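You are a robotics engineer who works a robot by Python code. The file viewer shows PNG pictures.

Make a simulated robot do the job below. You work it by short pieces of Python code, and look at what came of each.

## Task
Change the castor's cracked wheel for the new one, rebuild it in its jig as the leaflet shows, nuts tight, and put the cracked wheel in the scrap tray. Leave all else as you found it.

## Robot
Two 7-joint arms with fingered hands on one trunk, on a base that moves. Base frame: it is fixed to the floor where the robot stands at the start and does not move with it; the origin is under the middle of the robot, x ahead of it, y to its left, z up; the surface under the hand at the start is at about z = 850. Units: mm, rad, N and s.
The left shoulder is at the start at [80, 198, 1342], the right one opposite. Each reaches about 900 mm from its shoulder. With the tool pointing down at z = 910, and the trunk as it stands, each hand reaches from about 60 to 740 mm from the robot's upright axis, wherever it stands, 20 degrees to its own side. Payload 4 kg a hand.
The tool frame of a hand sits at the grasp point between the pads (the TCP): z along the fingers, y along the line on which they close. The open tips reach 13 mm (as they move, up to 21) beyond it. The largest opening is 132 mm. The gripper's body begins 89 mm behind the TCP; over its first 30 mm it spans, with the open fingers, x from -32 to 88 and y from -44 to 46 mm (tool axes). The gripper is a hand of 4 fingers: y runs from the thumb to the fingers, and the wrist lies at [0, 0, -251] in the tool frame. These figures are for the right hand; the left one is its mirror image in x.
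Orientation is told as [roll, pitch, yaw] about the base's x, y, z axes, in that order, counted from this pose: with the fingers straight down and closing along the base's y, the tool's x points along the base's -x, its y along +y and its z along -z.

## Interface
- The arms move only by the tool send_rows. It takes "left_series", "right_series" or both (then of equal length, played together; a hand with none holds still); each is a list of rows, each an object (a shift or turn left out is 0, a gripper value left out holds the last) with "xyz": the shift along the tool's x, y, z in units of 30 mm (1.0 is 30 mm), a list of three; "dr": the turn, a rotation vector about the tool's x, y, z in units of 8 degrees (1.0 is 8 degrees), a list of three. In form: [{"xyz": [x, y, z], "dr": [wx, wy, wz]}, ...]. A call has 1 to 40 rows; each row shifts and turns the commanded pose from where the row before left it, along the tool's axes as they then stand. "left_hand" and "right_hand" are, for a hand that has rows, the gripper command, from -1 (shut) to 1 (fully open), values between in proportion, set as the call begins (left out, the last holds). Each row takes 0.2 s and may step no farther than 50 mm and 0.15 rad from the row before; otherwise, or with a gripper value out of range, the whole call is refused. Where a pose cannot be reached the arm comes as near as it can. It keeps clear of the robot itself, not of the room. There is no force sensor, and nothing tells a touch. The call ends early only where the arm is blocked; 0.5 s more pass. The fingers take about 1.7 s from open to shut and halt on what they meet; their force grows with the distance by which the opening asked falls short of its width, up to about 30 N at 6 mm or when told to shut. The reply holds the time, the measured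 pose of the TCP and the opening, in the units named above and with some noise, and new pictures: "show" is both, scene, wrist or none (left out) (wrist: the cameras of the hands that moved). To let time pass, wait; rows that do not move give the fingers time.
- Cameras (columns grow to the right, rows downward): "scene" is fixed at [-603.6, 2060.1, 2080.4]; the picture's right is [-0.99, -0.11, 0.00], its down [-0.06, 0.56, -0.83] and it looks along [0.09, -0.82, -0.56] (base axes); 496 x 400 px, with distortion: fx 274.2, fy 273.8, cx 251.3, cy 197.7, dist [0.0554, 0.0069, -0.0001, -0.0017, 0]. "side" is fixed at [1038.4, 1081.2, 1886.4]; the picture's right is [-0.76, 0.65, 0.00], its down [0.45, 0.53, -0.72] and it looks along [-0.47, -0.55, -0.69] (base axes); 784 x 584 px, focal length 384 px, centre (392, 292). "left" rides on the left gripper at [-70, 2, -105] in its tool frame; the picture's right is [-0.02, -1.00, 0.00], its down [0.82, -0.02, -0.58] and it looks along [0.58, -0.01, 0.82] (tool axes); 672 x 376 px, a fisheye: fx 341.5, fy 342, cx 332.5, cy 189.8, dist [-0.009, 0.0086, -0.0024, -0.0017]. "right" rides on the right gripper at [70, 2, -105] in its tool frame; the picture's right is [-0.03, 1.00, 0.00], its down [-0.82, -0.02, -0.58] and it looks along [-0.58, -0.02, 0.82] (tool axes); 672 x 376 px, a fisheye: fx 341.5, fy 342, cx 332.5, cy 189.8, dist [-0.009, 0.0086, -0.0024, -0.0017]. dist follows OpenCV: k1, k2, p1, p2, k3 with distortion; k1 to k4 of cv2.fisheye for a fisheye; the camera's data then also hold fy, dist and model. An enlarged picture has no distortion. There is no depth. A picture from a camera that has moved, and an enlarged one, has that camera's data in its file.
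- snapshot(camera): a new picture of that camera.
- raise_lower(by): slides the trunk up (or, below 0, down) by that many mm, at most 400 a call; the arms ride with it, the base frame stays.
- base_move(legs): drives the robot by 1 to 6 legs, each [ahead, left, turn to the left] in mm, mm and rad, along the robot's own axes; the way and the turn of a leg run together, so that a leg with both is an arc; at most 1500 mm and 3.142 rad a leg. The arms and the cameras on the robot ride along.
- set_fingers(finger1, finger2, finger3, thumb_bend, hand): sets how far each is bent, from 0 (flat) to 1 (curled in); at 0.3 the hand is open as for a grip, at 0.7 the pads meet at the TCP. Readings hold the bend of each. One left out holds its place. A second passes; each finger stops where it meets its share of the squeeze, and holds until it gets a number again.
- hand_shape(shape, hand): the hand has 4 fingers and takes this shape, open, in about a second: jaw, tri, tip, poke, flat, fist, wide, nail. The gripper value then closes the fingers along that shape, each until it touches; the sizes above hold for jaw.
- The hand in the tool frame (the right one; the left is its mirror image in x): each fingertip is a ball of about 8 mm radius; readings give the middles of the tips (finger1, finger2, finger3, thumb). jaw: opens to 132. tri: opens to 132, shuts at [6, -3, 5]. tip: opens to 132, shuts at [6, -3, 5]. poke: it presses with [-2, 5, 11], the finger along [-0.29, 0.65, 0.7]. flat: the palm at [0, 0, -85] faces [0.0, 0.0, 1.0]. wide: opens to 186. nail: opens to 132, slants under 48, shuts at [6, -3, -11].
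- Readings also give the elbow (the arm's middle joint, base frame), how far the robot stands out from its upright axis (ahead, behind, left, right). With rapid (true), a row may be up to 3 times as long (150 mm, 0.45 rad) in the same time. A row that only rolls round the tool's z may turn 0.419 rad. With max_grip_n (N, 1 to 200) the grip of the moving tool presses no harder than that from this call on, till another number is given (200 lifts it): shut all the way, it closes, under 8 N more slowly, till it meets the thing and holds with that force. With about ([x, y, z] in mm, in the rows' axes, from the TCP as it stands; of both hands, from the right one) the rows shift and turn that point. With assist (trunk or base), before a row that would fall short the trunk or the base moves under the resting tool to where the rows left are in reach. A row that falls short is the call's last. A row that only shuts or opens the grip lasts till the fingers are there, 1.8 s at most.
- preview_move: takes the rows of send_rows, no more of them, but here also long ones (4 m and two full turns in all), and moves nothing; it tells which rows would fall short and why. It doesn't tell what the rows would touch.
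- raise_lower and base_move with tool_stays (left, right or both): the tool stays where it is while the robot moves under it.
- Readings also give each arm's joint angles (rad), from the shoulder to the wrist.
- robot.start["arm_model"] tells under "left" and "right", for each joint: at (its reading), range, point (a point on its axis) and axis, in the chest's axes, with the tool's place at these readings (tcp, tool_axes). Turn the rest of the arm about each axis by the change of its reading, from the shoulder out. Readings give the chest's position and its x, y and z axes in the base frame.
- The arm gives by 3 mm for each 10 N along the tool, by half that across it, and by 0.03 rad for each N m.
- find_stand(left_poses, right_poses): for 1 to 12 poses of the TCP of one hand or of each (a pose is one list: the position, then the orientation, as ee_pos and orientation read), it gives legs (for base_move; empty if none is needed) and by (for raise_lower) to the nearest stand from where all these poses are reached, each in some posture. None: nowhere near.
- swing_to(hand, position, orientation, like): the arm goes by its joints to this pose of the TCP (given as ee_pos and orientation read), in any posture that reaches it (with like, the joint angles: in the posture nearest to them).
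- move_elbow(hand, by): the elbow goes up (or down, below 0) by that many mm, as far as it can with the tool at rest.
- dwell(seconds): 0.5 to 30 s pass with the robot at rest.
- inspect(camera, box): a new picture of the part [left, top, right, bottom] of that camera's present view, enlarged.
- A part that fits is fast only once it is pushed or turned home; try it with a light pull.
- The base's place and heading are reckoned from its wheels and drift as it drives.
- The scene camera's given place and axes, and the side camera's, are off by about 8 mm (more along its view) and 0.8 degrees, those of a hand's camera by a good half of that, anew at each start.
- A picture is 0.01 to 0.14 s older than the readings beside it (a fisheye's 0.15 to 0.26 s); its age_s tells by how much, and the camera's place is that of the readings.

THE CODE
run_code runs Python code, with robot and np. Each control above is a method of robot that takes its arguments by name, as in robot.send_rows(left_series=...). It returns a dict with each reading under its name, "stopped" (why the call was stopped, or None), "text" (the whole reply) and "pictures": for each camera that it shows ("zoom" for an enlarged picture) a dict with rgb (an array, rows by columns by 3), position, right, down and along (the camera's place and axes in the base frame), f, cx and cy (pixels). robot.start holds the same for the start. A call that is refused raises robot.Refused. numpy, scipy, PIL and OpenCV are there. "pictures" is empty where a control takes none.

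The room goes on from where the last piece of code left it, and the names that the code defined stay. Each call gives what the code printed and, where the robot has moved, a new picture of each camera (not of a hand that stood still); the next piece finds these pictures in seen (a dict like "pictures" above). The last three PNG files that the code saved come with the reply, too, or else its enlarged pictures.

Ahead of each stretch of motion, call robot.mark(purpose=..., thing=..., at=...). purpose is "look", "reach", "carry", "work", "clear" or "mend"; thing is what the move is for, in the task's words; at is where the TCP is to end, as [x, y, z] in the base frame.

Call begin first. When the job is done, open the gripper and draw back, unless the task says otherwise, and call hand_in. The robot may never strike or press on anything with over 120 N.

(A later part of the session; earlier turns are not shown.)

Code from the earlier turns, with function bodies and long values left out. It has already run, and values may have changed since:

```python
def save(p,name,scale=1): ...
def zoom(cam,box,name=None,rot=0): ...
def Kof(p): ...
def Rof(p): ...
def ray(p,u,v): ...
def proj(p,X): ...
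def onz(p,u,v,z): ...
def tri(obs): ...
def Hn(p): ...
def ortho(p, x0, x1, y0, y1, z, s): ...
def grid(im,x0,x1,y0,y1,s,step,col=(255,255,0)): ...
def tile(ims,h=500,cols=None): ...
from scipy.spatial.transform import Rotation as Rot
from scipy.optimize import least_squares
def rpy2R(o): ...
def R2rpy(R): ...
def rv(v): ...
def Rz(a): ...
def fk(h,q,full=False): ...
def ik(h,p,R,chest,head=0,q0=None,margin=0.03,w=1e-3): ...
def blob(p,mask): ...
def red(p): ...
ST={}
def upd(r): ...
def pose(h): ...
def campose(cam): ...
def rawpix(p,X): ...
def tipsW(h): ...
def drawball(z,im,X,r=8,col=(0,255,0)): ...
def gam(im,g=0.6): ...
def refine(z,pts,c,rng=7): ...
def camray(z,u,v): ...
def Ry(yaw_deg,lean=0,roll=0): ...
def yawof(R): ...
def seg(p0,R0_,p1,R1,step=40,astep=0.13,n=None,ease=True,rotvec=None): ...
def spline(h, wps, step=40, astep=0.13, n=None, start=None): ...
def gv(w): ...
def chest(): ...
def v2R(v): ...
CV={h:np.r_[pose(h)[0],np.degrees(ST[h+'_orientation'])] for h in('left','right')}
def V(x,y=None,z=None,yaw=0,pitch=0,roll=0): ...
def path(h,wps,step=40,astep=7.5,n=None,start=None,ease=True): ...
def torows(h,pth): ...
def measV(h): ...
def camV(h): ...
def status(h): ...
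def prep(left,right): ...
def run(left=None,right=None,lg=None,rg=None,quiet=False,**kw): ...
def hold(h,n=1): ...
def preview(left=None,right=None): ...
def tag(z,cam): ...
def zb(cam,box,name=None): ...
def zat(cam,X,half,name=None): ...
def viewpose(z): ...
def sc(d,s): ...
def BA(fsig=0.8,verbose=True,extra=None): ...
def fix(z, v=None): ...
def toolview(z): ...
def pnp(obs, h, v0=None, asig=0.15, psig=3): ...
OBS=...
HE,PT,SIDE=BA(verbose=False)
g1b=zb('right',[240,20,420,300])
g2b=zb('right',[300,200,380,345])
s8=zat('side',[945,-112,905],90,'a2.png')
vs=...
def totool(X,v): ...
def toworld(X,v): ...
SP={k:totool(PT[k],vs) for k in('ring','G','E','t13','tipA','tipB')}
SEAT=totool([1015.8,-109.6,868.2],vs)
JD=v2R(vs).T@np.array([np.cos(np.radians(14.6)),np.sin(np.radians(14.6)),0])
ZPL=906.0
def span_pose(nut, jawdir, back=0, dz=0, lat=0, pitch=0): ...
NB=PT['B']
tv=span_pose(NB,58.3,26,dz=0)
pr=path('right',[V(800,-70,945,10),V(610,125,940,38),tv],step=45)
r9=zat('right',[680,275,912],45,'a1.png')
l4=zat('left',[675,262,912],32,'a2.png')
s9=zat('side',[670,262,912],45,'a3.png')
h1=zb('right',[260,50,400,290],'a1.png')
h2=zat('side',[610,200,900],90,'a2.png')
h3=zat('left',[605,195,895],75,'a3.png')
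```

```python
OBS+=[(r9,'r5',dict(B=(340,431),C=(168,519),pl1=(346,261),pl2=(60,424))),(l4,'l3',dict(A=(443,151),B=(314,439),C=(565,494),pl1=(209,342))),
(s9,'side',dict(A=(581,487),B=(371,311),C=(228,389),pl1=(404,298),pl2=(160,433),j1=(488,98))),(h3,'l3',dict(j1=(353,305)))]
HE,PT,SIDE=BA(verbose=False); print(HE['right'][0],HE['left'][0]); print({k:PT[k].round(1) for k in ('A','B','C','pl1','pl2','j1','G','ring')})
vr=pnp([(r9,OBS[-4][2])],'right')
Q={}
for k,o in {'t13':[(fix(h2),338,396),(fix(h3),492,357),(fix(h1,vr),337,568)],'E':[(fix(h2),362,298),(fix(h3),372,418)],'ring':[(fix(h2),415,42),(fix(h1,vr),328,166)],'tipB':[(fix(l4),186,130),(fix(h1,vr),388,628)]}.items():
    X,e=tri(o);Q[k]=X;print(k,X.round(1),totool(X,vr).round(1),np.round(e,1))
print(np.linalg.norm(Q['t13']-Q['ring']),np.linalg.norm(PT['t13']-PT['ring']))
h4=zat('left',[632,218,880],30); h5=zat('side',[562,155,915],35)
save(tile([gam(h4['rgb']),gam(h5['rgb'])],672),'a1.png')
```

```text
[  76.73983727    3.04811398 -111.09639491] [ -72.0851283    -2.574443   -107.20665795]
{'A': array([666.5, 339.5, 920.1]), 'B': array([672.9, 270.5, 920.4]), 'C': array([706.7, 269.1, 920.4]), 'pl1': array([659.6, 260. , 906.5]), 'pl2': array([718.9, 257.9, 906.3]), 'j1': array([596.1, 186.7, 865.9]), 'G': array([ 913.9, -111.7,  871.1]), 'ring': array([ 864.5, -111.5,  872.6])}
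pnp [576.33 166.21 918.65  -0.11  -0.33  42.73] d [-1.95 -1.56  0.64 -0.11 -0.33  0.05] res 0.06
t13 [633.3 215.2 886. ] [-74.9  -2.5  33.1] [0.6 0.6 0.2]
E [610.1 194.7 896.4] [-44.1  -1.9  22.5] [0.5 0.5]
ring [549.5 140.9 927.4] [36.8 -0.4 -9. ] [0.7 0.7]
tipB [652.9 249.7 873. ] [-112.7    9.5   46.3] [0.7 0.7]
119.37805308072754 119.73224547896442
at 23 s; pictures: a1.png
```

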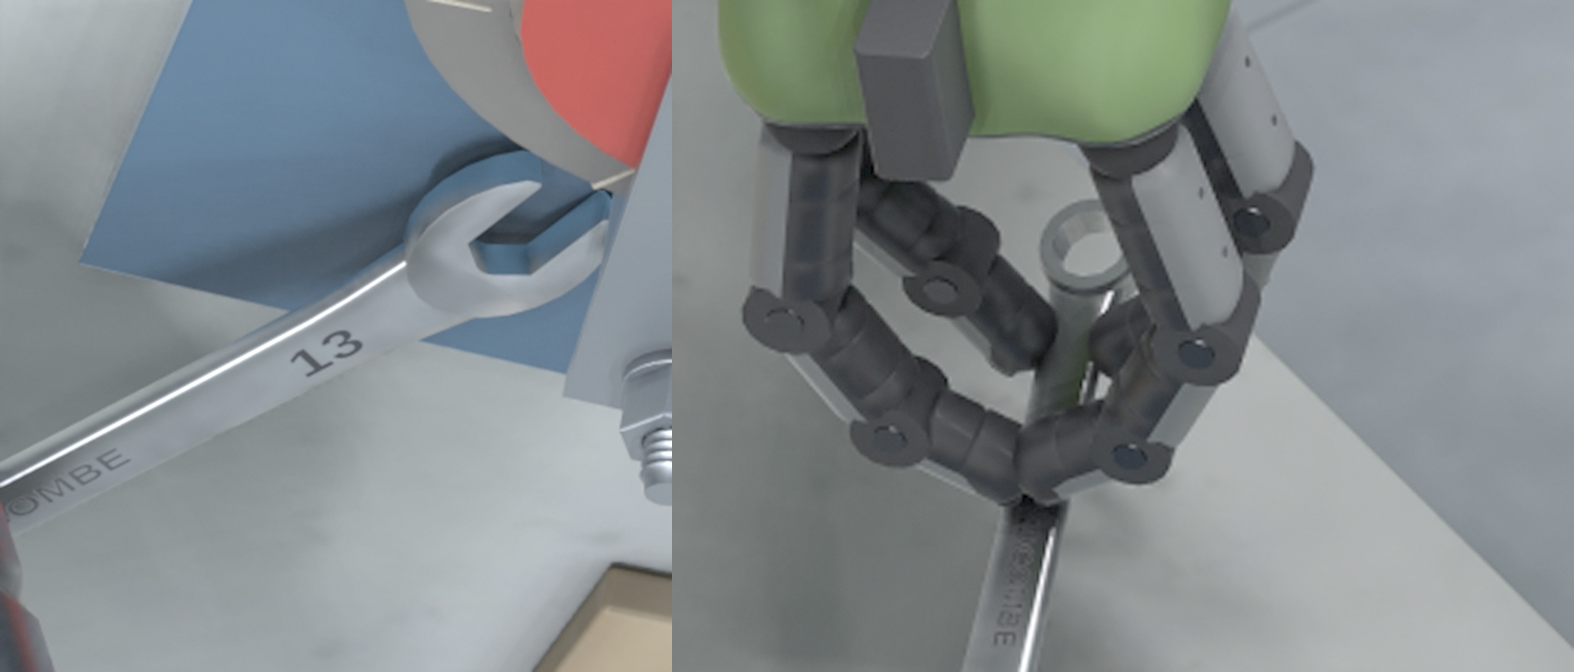

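```python
def at_point(Tp,W,yaw,pitch=0,roll=0):
    v=V(0,0,0,yaw,pitch,roll); v[:3]=np.asarray(W,float)-v2R(v)@np.asarray(Tp,float); return v
CR=np.array([18,0,3.3]); print(toworld(CR,vr),toworld(CR,CV['right']))
c0=toworld(CR,CV['right']); yw=CV['right'][5]; u=np.array([np.cos(np.radians(yw)),np.sin(np.radians(yw)),0])
c1=c0-14*u; c1[2]=872.5
pth=[at_point(CR,c0+(c1-c0)*t,yw,-18*t) for t in (.08,.22,.4,.6,.78,.92,1)]
a=robot.preview_move(**prep(None,pth)[1])['text']; print(a)
if 'fall short' not in a:
    robot.mark(purpose='mend',thing='the spanner, slipped in the grip',at=pth[-1][:3].round().tolist())
    run(right=pth)
    r=upd(robot.set_fingers(finger2=0.6,finger3=0.6,hand='right')); print(ST['right_fingertips'],ST['right_bend'],ST['right_grip_width'])
    h1=zb('right',[260,50,400,290],'a1.png'); h2=zat('side',[600,190,875],90,'a2.png'); h3=zat('left',[610,200,870],60,'a3.png')
```

```text
[563.1280693  154.0038202  915.24332448] [565.04792355 155.56743042 914.71115421]
every row is in reach
right fingertips at the last pose, as now bent (base frame): [[545.0, 154.0, 875.0], [574.0, 171.0, 889.0], [581.0, 164.0, 888.0], [560.0, 137.0, 874.0]]
25.5 r cmd [566.6 157.  881.2   0.  -18.   42.7] err [-2.19  0.91  1.4   0.23 -0.11 -0.16] camerr [-1.73  0.38  1.97  0.19 -0.06 -0.07] w 12.4 q [-0.972, -0.178, 0.668, 1.614, 2.267, 2.248, 0.963] chestz 1295.1
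[[17.5, 10.1, 3.0], [-17.6, 23.3, 5.7], [-18.1, -24.0, 5.2], [18.9, -11.8, 3.8]] [0.7, 0.6, 0.6, 0.66] 6.6
at 26 s; pictures: scene, right, side, a1.png, a2.png, a3.png
```

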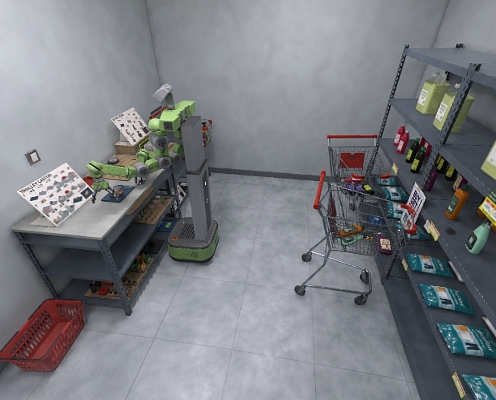

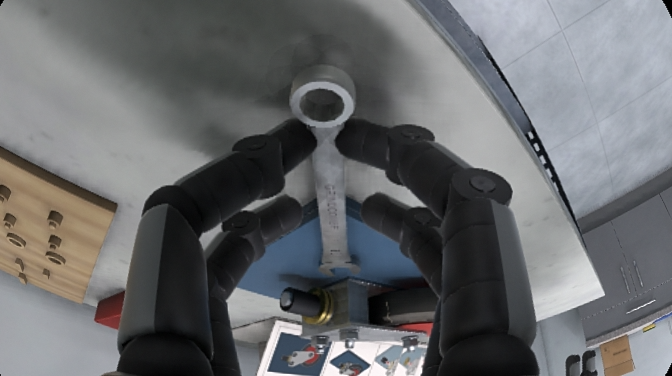

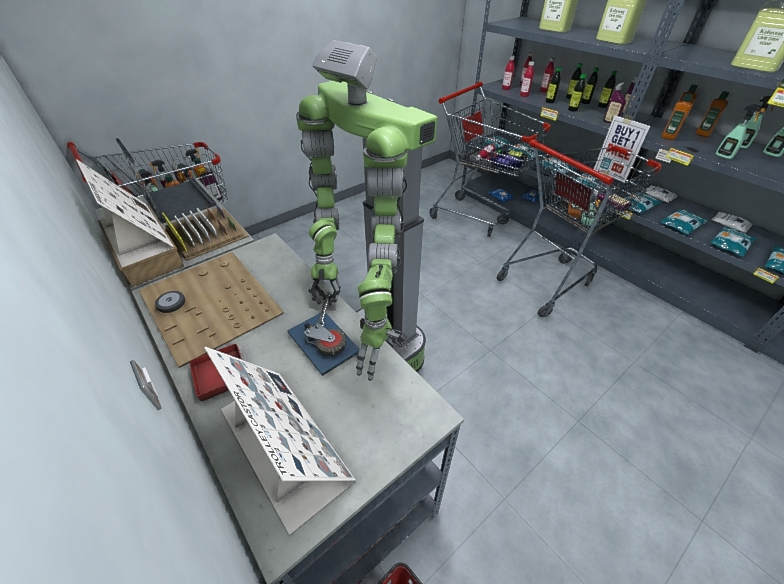

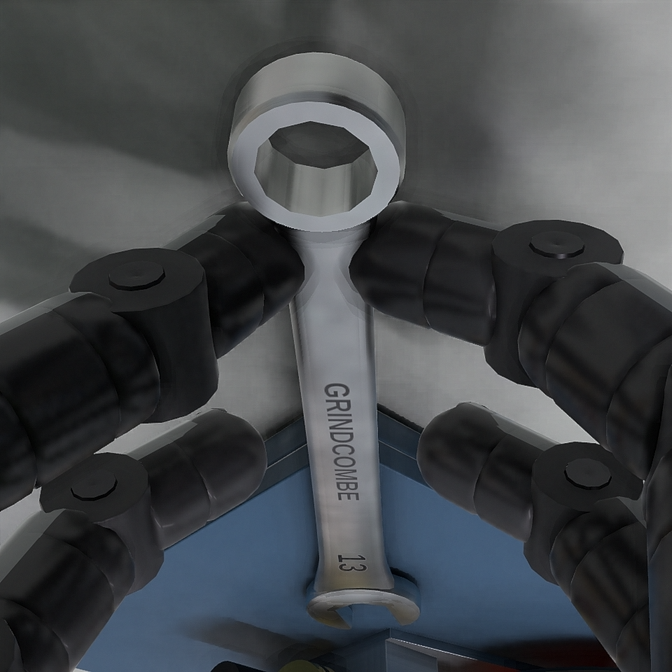

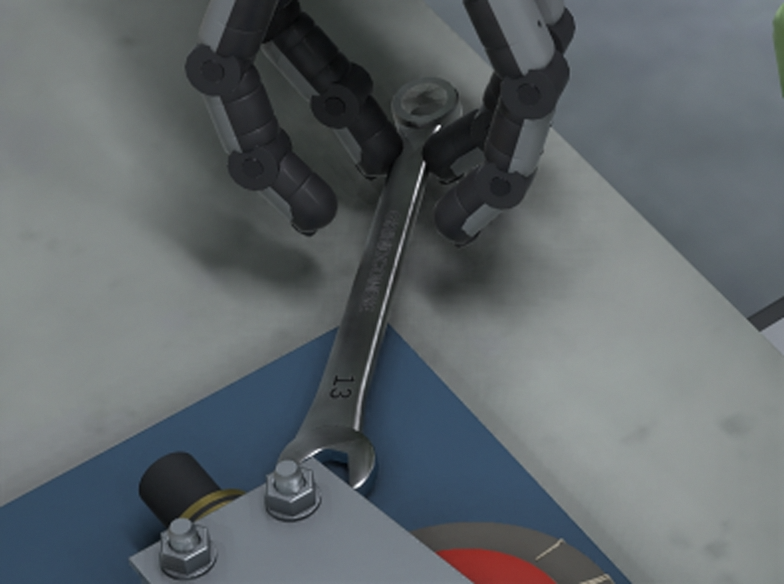

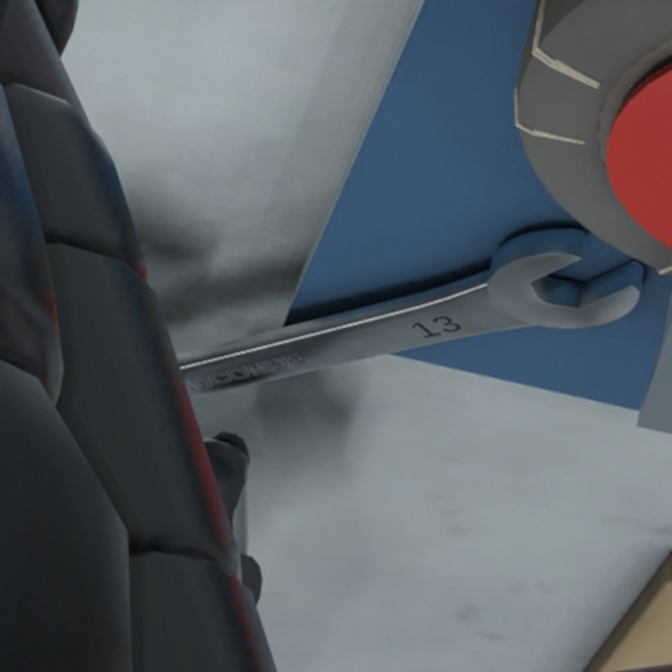

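```python
vr=pnp([(zat('right',PT['B'],45,'a3.png'),{})],'right') if False else (CV['right']+measV('right')+camV('right'))/3
for k,o in {'t13':[(fix(h2),342,387),(fix(h3),436,327),(fix(h1,vr),351,563)],'ring':[(fix(h2),426,100),(fix(h1,vr),317,165)],'G':[(fix(h2),391,214),(fix(h1,vr),337,390)]}.items():
    X,e=tri(o);Q[k]=X;print(k,X.round(1),totool(X,vr).round(1),np.round(e,1))
c0=toworld(CR,CV['right']); c1=c0.copy(); c1[2]=869.5
pth=[at_point(CR,c0+(c1-c0)*t,yw,-18+19*t) for t in (.12,.35,.62,.86,1)]
run(right=pth)
h1=zb('right',[260,50,400,345],'a1.png'); h2=zat('side',[600,190,875],90,'a2.png'); h3=zat('left',[610,200,870],60,'a3.png')
print(ST['right_fingertips'])
```

```text
t13 [624.9 213.6 872.8] [-74.9   1.   34.5] [0.3 0.3 0.1]
ring [538.4 131.4 878.4] [36.8 -0.8 -7.8] [0.2 0.2]
G [573.8 164.8 875.7] [-8.7 -0.3  9.8] [0.1 0.1]
27.8 r cmd [568.  158.3 872.5   0.    1.   42.7] err [-0.93 -0.22  1.81  0.06  0.03  0.18] camerr [-0.42 -1.05  2.35  0.05  0.05  0.04] w 6.6 q [-0.927, 0.014, 0.81, 1.154, 2.047, 2.641, 0.651] chestz 1295.1
[[17.5, 10.1, 3.0], [-17.6, 23.3, 5.7], [-18.1, -24.0, 5.2], [19.0, -10.7, 3.6]]
at 28 s; pictures: scene, right, side, a1.png, a2.png, a3.png
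```

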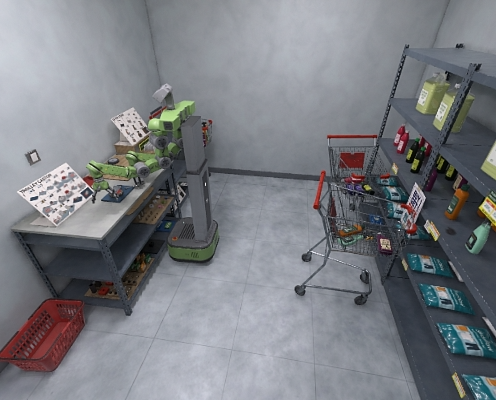

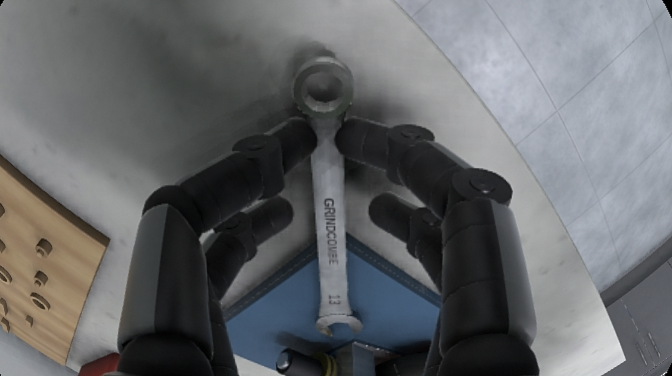

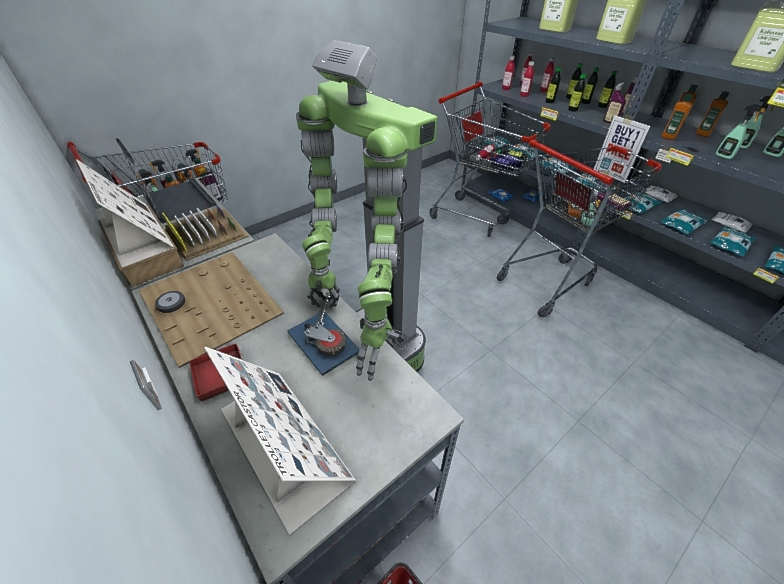

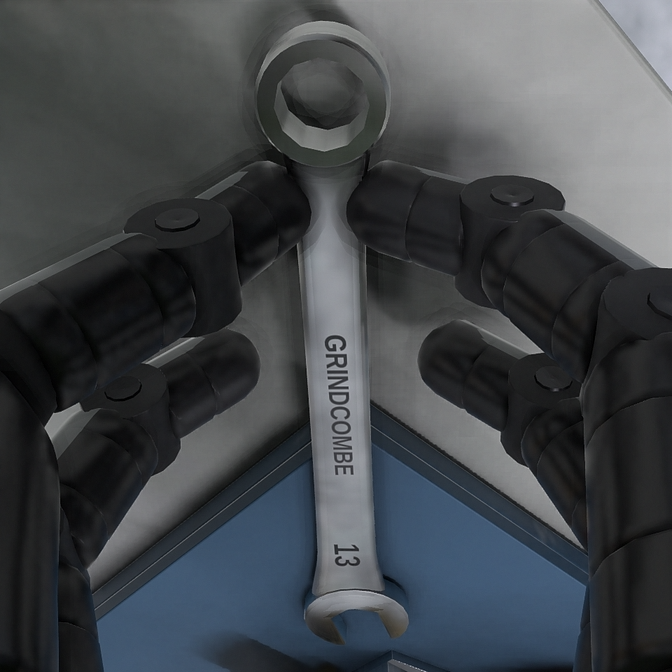

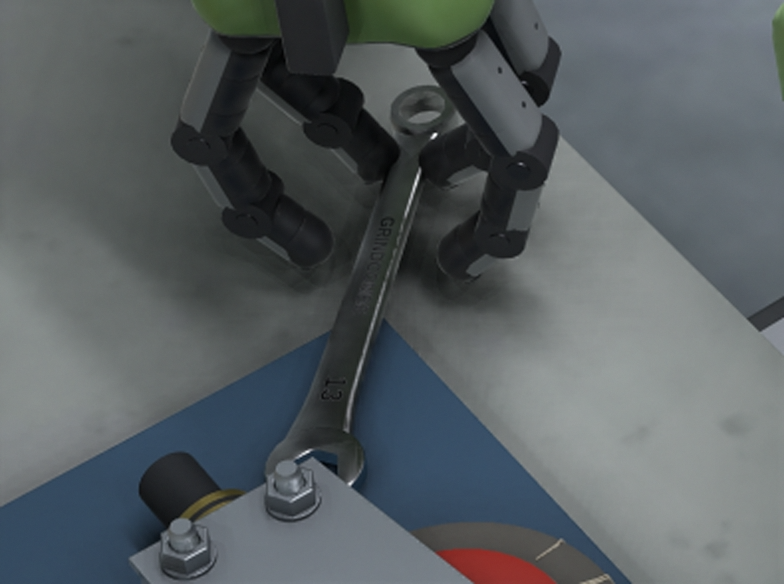

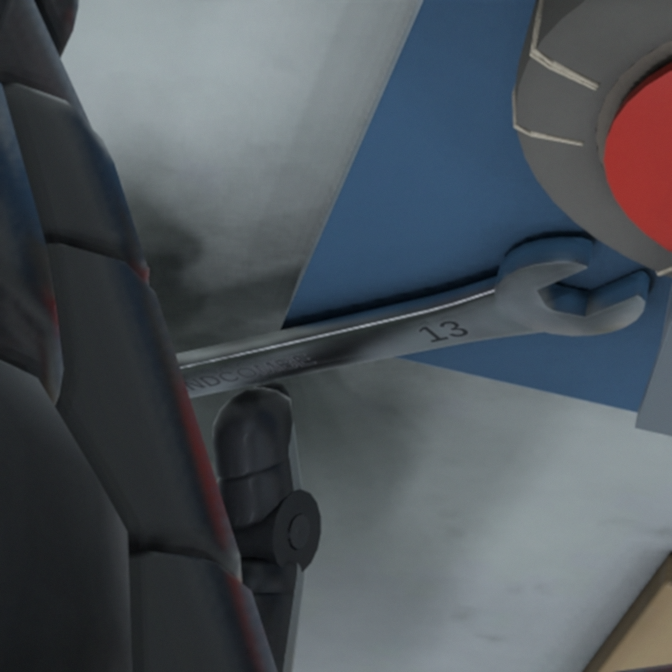

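```python
SPM={k:PT[k].copy() for k in('ring','G','E','t13','tipA','tipB')}   # spanner model = its pose at rest on the board
def spanfit(obs):
    o=[(z,{tuple(SPM[k]):uv for k,uv in d.items()}) for z,d in obs]
    v=pnp(o,'right',v0=np.array([902,-112,873.0,0,0,-.5]),asig=3)
    for nm,x in(('rear',884),('front',920)): print(nm,'handle top in tool',totool([x,-111.7,871.1],v).round(2))
    return v
vs=spanfit([(h1,dict(ring=(321,102),G=(336,342),E=(344,471),t13=(347,554),tipA=(339,645),tipB=(392,639)))])
vr=(CV['right']+measV('right')+camV('right'))/3
for k,o in {'t13':[(fix(h2),333,389),(fix(h3),444,332),(fix(h1,vr),347,554)],'ring':[(fix(h2),419,108),(fix(h1,vr),321,102)],'G':[(fix(h2),386,221),(fix(h1,vr),336,342)]}.items():
    X,e=tri(o);Q[k]=X;print(k,X.round(1),totool(X,vr).round(1),totool(SPM[k],vs).round(1),np.round(e,1))
```

```text
pnp [ 903.01 -111.08  873.09   -0.98   -0.73   -0.34] d [ 334.98 -269.39    0.61   -0.98   -1.73  -43.01] res 0.705
rear handle top in tool [19.03 -0.71  1.77]
front handle top in tool [-16.96  -0.49   2.22]
t13 [626.4 211.3 871.2] [-79.4  -0.7   1.2] [-81.2  -0.5   3.2] [0.1 1.2 1.3]
ring [540.1 130.6 875.3] [38.7 -1.4 -0.7] [38.5 -0.7  0. ] [0.4 0.4]
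G [575.3 164.  873. ] [-9.8 -0.7  0.7] [-10.9  -0.5   2.2] [0.4 0.4]
at 28 s; pictures: none, as the robot has not moved
```

```python
run(right=hold('right'),rg=-1); print(ST['right_fingertips'],ST['right_bend'])
def spanview(): return zb('right',[260,50,400,345])
k1=spanview()
tv=CV['right'].copy(); tv[2]=918; tv[4]=0
run(right=path('right',[tv],step=10)); print(ST['right_fingertips'],ST['right_bend'])
k2=spanview()
r=upd(robot.dwell(seconds=2)); print(ST['right_fingertips'],status('right'))
k3=spanview()
save(np.hstack([k['rgb'][:,220:460] for k in (h1,k1,k2,k3)]),'a1.png',1.5)
```

```text
28.4 r cmd [568.  158.3 872.5   0.    1.   42.7] err [-1.03 -0.32  1.81  0.06 -0.03  0.18] camerr [-0.45 -1.14  2.43  0.08 -0.02  0.02] w 18.1 q [-0.925, 0.012, 0.808, 1.155, 2.049, 2.641, 0.653] chestz 1295.1
[[17.8, 13.9, 5.3], [-17.9, 19.3, 5.3], [-18.6, -19.8, 5.1], [19.2, -15.3, 5.4]] [0.67, 0.63, 0.63, 0.65]
30.3 r cmd [568.  158.3 918.    0.    0.   42.7] err [-0.33  0.38  1.9   0.11 -0.17  0.13] camerr [ 1.24 -0.29  1.38 -0.01 -0.23  0.08] w 0.2 q [-0.929, -0.038, 1.021, 1.065, 1.915, 2.786, 0.525] chestz 1295.1
[[18.1, 4.8, 4.7], [-17.8, 5.1, 6.3], [-18.7, -6.5, 4.1], [18.8, -6.6, 4.5]] [0.71, 0.71, 0.71, 0.7]
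[[18.6, 3.7, 4.8], [-18.0, 4.2, 5.0], [-17.6, -5.2, 3.7], [18.9, -5.8, 3.9]] r cmd [568.  158.3 918.    0.    0.   42.7] err [-0.33  0.38  1.7   0.11 -0.17  0.13] camerr [ 1.28 -0.23  1.13  0.01 -0.19  0.07] w 0.2 q [-0.929, -0.038, 1.021, 1.065, 1.915, 2.786, 0.525] chestz 1295.1
at 32 s; pictures: scene, right, side, a1.png
```

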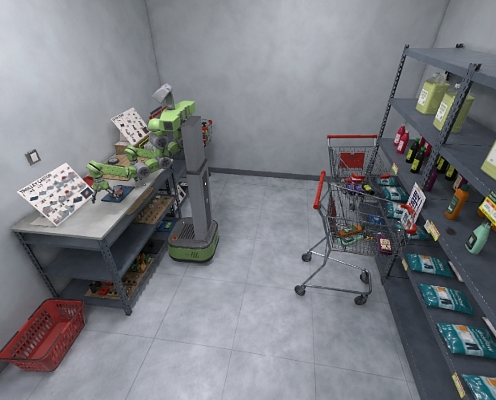

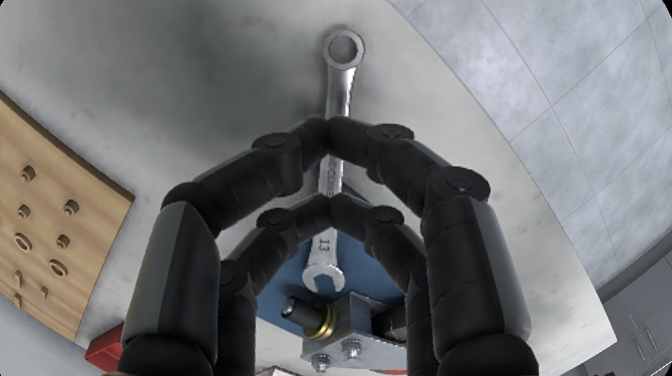

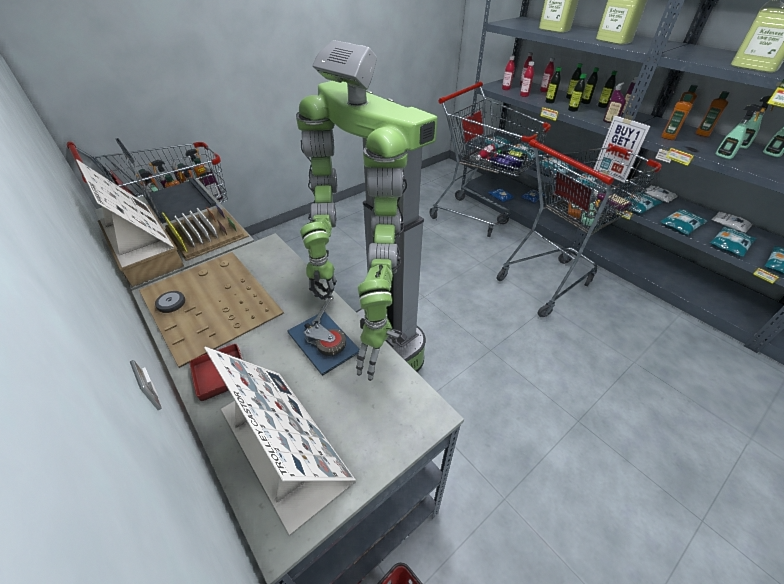

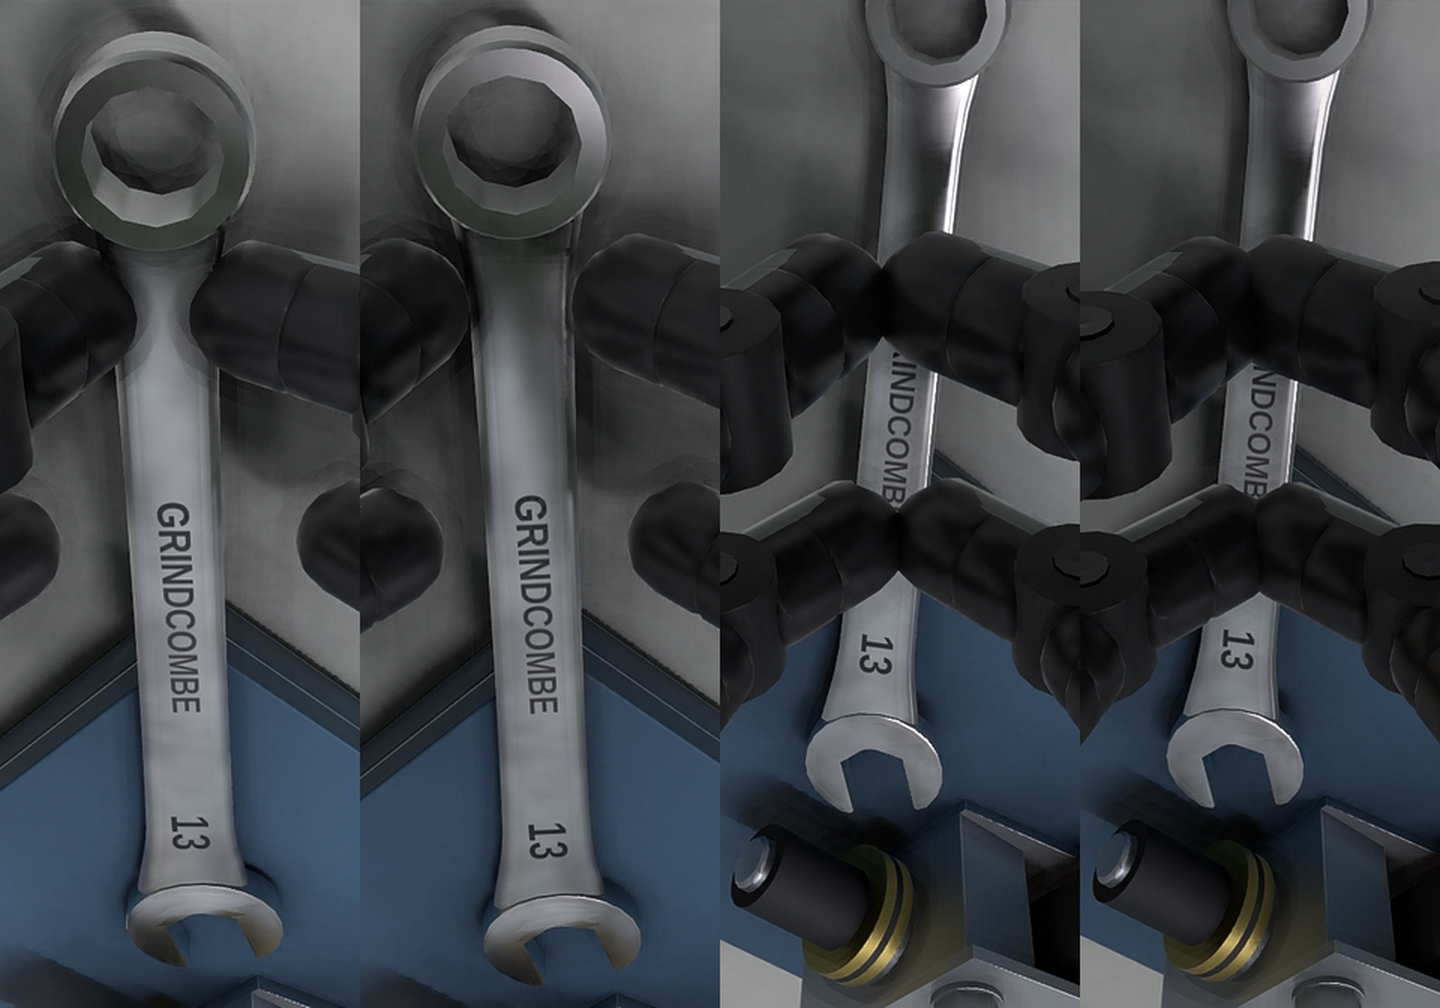

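```python
h1=zb('right',[260,20,400,330],'a1.png'); h2=zat('side',[590,180,865],90,'a2.png'); h3=zat('left',[610,200,870],60,'a3.png')
r10=zat('right',PT['B'],45)
```

```text
at 32 s; pictures: a1.png, a2.png, a3.png
```

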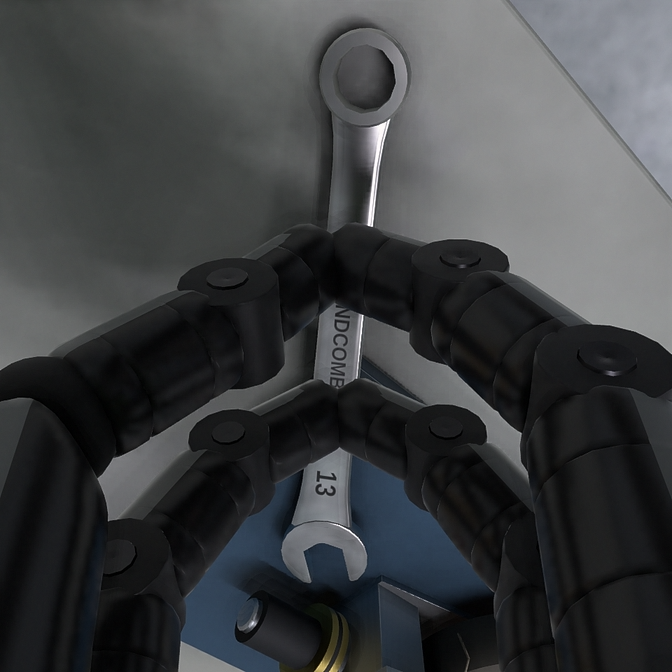

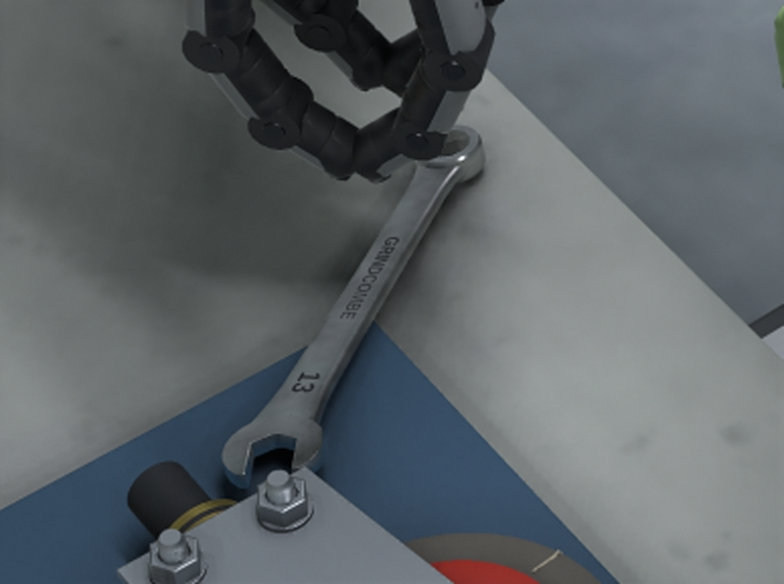

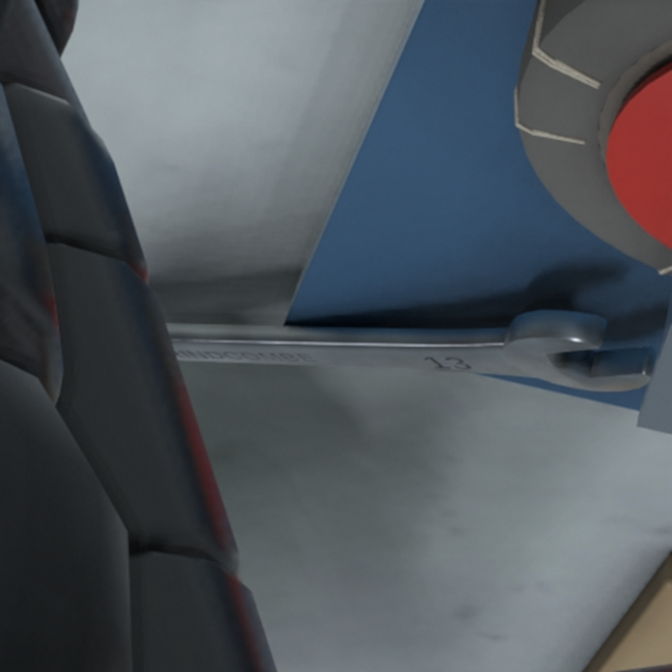

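```python
SPM['cA']=np.array([1013.0,-117.1,871.5]);SPM['cB']=np.array([1010.0,-104.3,871.5])
SPO=np.array([864.6,-111.6,869.0])  # ring centre, mid-plane
def objfit(obs,model,x0,sig=None):
    def f(x):
        R=Rot.from_euler('xyz',x[3:],degrees=True).as_matrix();E=[]
        for z,d in obs:
            for k,uv in d.items():
                X=x[:3]+R@model[k];dd=ray(z,*uv);E+=list(np.cross(X-z['position'],dd)/(0.6 if z['cam']=='side' else 0.3))
        return np.array(E)
    s=least_squares(f,x0,loss='soft_l1');print('obj',s.x.round(2),'res',np.abs(s.fun).max().round(1));return s.x
SM={k:v-SPO for k,v in SPM.items()}
vr=(CV['right']+measV('right')+camV('right'))/3
xs=objfit([(fix(h1,vr),dict(ring=(363,76),t13=(325,484),tipA=(309,583),tipB=(353,582))),(fix(h2),dict(G=(392,242),E=(347,316),t13=(305,382),tipB=(294,468))),(fix(h3),dict(t13=(447,363),E=(308,358),tipB=(599,344),tipA=(650,378)))],SM,[540,130,855,0,-10,40])
Rs=Rot.from_euler('xyz',xs[3:],degrees=True).as_matrix()
for s in (0,20,28,56,64,75,150): print(s,(xs[:3]+Rs@[s,0,0]).round(1))
save(tile([r10,gam(zat('right',xs[:3]+Rs@[150,0,0],25)['rgb']),gam(zat('left',xs[:3]+Rs@[150,0,0],25)['rgb'])],560),'a1.png')
```

```text
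obj [534.09 136.94 856.8    4.65  -8.22  36.24] res 3.2
0 [534.1 136.9 856.8]
20 [550.1 148.6 859.7]
28 [556.4 153.3 860.8]
56 [578.8 169.7 864.8]
64 [585.2 174.4 865.9]
75 [594.  180.8 867.5]
150 [653.8 224.7 878.2]
at 32 s; pictures: a1.png
```

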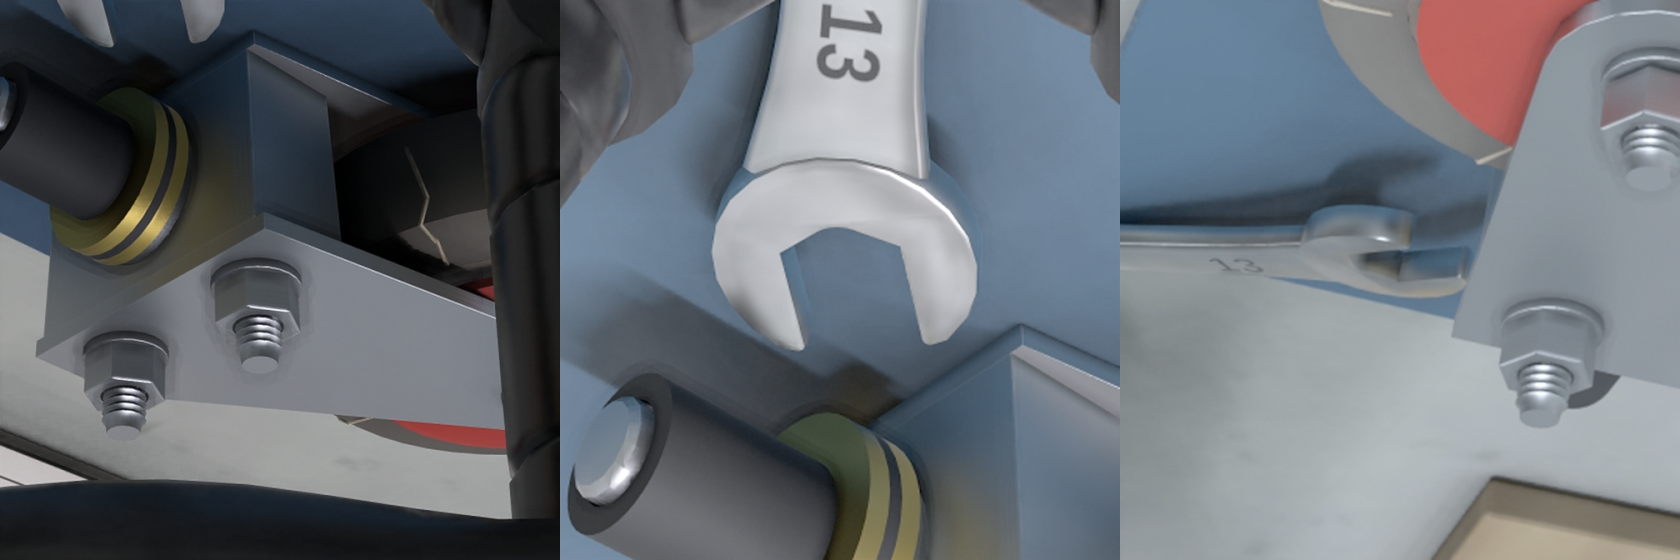

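```python
OFF={'right':np.array([-0.8,-0.3,1.3]),'left':np.zeros(3)}
def cmdfor(h,v): v=np.array(v,float); v[:3]-=OFF[h]; return v
G0=xs[:3]+Rs@[50,0,0]
tv=cmdfor('right',at_point([0,0,3.8],G0,36.2,-8.2,4.5)); up=tv.copy(); up[:3]+=Rs@[0,0,22]
robot.mark(purpose='mend',thing='the spanner, gripped anew',at=tv[:3].round().tolist())
run(right=path('right',[up],step=8)+path('right',[tv],step=7,start=up),rg=gv(26))
h1=zb('right',[260,20,400,345],'a1.png'); h2=zat('side',[585,175,865],70,'a2.png'); print(ST['right_fingertips'])
```

```text
34.7 r cmd [574.5 165.9 866.4   4.5  -8.2  36.2] err [-2.24 -0.63  3.31 -0.2   0.24  0.3 ] camerr [-0.57  0.32  2.29 -0.13  0.02  0.24] w 25.2 q [-0.909, -0.04, 0.679, 1.396, 2.271, 2.398, 0.942] chestz 1294.6
[[17.8, 20.7, 5.3], [-18.2, 20.7, 5.1], [-18.2, -20.6, 4.9], [19.6, -20.8, 4.9]]
at 35 s; pictures: scene, right, side, a1.png, a2.png
```

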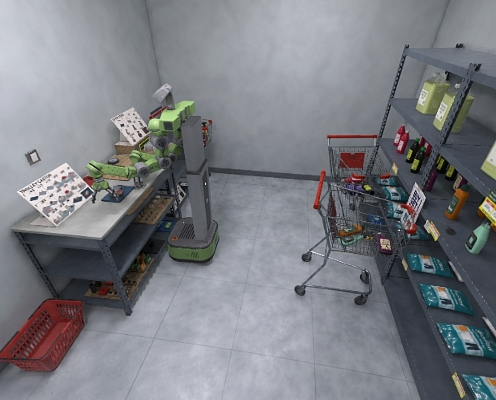

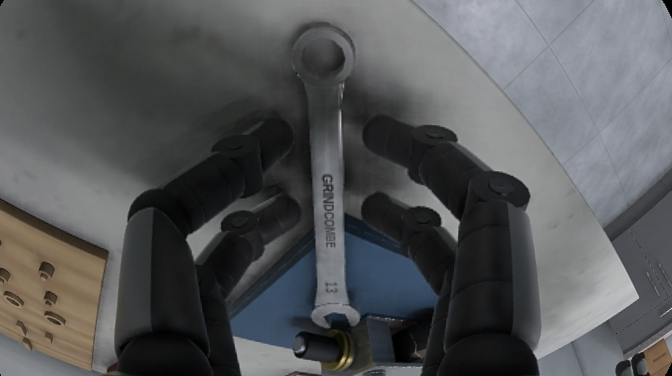

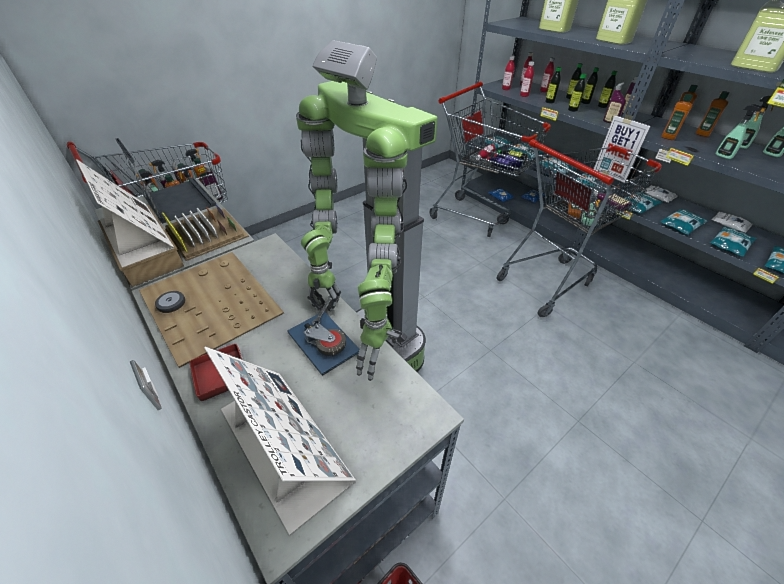

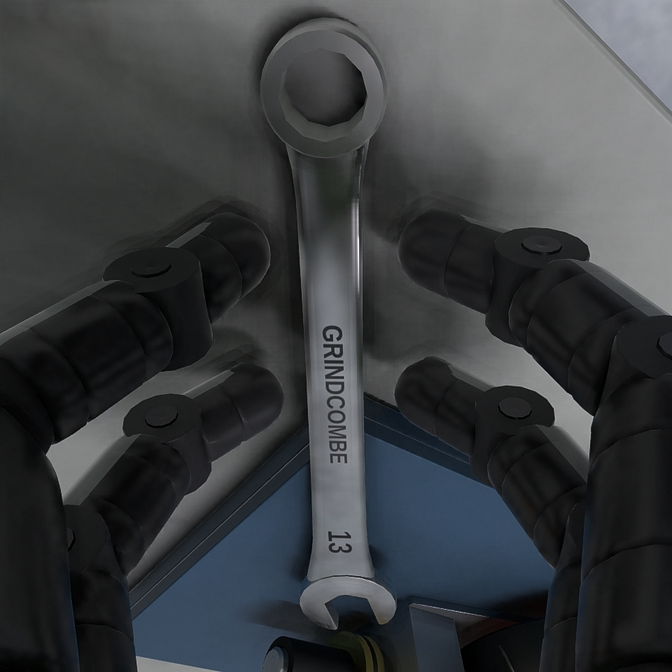

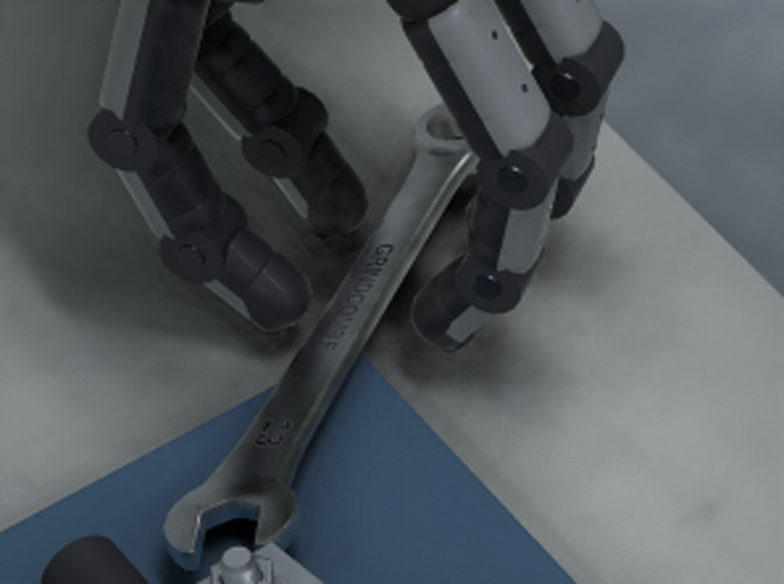

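```python
def spanfit(obs):
    o=[(z,{tuple(SPM[k]):uv for k,uv in d.items()}) for z,d in obs]
    v=pnp(o,'right',v0=np.array([914.6,-112,873.0,0,0,-.5]),asig=3)
    for nm,x in(('rear',v[0]-18),('front',v[0]+18)): print(nm,'handle top in tool',totool([x,-111.7,871.1],v).round(2))
    return v
ha=zb('right',[290,20,360,90]); hb=zb('right',[295,165,365,255]); hc=zb('right',[300,275,372,340])
save(tile([gam(ha['rgb']),gam(hb['rgb']),gam(hc['rgb'])],672),'a1.png')
vs=spanfit([(h1,dict(ring=(323,95),G=(332,332),E=(339,459),t13=(339,542),tipA=(337,629),tipB=(383,623)))])
```

```text
pnp [ 913.71 -110.83  875.16    0.07    0.19    0.02] d [ 339.17 -276.76    8.77   -4.43    8.39  -36.18] res 0.27
rear handle top in tool [17.99 -0.87  4.12]
front handle top in tool [-18.01  -0.88   3.99]
at 35 s; pictures: none, as the robot has not moved
```

```python
tv=CV['right'].copy(); tv[:3]+=v2R(tv)@[0,-0.7,1.8]; tv[4]+=1.6
run(right=[tv],rg=gv(18))
hd=zb('right',[260,20,400,345]); print(ST['right_fingertips'])
run(right=hold('right'),rg=-1,max_grip_n=18); print(ST['right_fingertips'],ST['right_bend'])
he=zb('right',[260,20,400,345])
save(tile([gam(hd['rgb']),gam(he['rgb'])],672),'a1.png')
```

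```text
35.4 r cmd [575.1 165.6 864.6   4.5  -6.6  36.2] err [-2.09  1.36  2.74 -0.03  0.07  0.3 ] camerr [0.63 0.29 2.54 0.01 0.07 0.24] w 19.0 q [-0.901, -0.021, 0.681, 1.363, 2.267, 2.419, 0.923] chestz 1294.6
[[17.9, 9.9, 2.0], [-17.9, 11.1, 1.5], [-18.2, -11.4, 2.2], [19.2, -12.0, 2.8]]
36.0 r cmd [575.1 165.6 864.6   4.5  -6.6  36.2] err [-2.29  0.36  3.44  0.03 -0.05  0.3 ] camerr [0.47 0.06 3.11 0.04 0.03 0.23] w 18.1 q [-0.901, -0.021, 0.682, 1.363, 2.265, 2.421, 0.922] chestz 1294.6
[[17.9, 9.9, 2.0], [-18.0, 10.7, 3.3], [-18.4, -12.1, 3.6], [19.0, -13.1, 2.5]] [0.7, 0.69, 0.68, 0.65]
at 36 s; pictures: scene, right, side, a1.png
```

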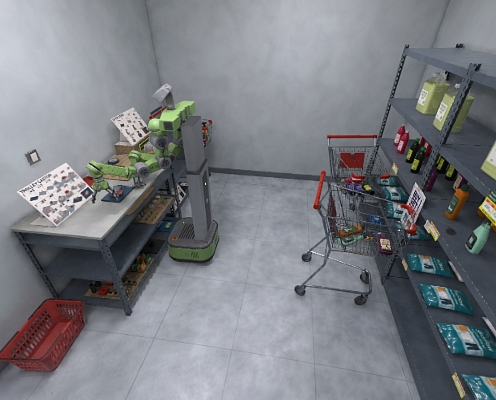

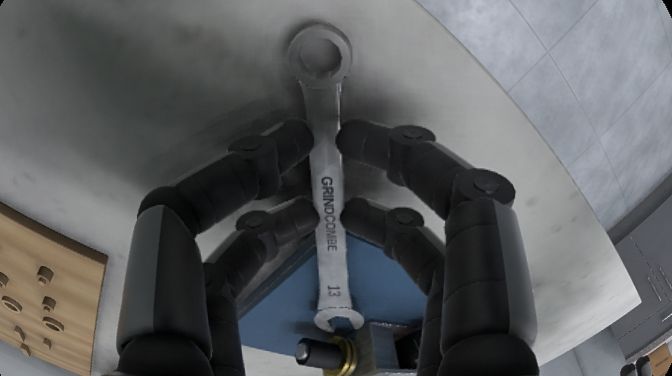

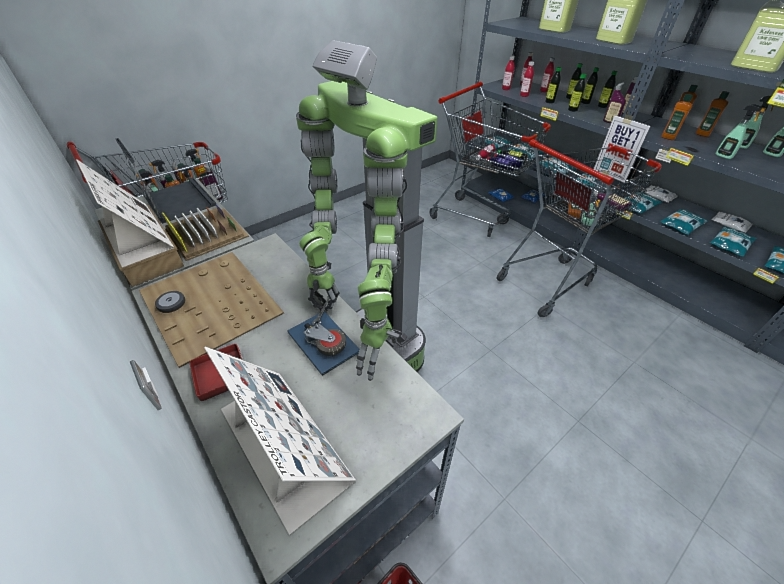

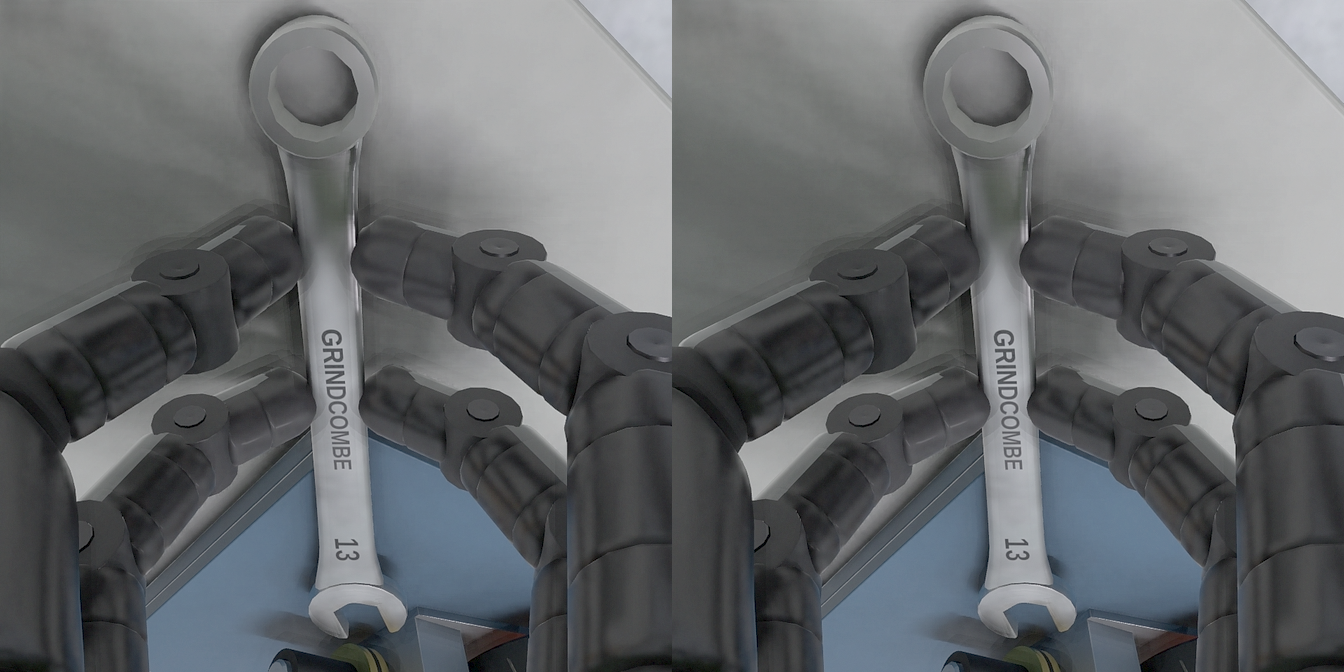

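```python
vs=spanfit([(he,dict(ring=(316,92),G=(332,337),E=(341,465),t13=(345,549),tipA=(344,637),tipB=(392,632)))])
tv=CV['right'].copy(); tv[:3]+=[-4,-3,14]
run(right=path('right',[tv],step=6)); print(ST['right_fingertips'],ST['right_bend'])
k2=zb('right',[260,20,400,345])
r=upd(robot.dwell(seconds=2)); print(ST['right_fingertips'],status('right'))
k3=zb('right',[260,20,400,345])
save(np.hstack([gam(k['rgb'][:,220:460]) for k in (he,k2,k3)]),'a1.png',1.5)
```

```text
pnp [ 915.   -110.85  871.64   -1.84    0.19   -1.19] d [ 339.92 -276.5     7.08   -6.34    6.79  -37.39] res 0.135
rear handle top in tool [17.98 -1.2   0.64]
front handle top in tool [-18.02  -0.46   0.5 ]
37.3 r cmd [571.1 162.6 878.6   4.5  -6.6  36.2] err [-1.89  0.26  0.64  0.03  0.07  0.3 ] camerr [-1.57 -1.08 -0.11  0.09  0.12  0.3 ] w 17.7 q [-0.904, -0.051, 0.735, 1.372, 2.218, 2.485, 0.878] chestz 1294.6
[[18.7, 10.3, 1.8], [-18.0, 10.7, 3.3], [-18.4, -12.1, 3.6], [19.0, -13.1, 2.5]] [0.7, 0.69, 0.68, 0.65]
[[18.7, 10.3, 1.8], [-18.0, 10.7, 3.3], [-18.4, -12.1, 3.6], [19.0, -13.1, 2.5]] r cmd [571.1 162.6 878.6   4.5  -6.6  36.2] err [-1.89 -0.04  0.74  0.03  0.07  0.3 ] camerr [-1.64 -1.3  -0.    0.08  0.11  0.29] w 17.7 q [-0.904, -0.051, 0.737, 1.372, 2.217, 2.487, 0.878] chestz 1294.6
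at 39 s; pictures: scene, right, side, a1.png
```

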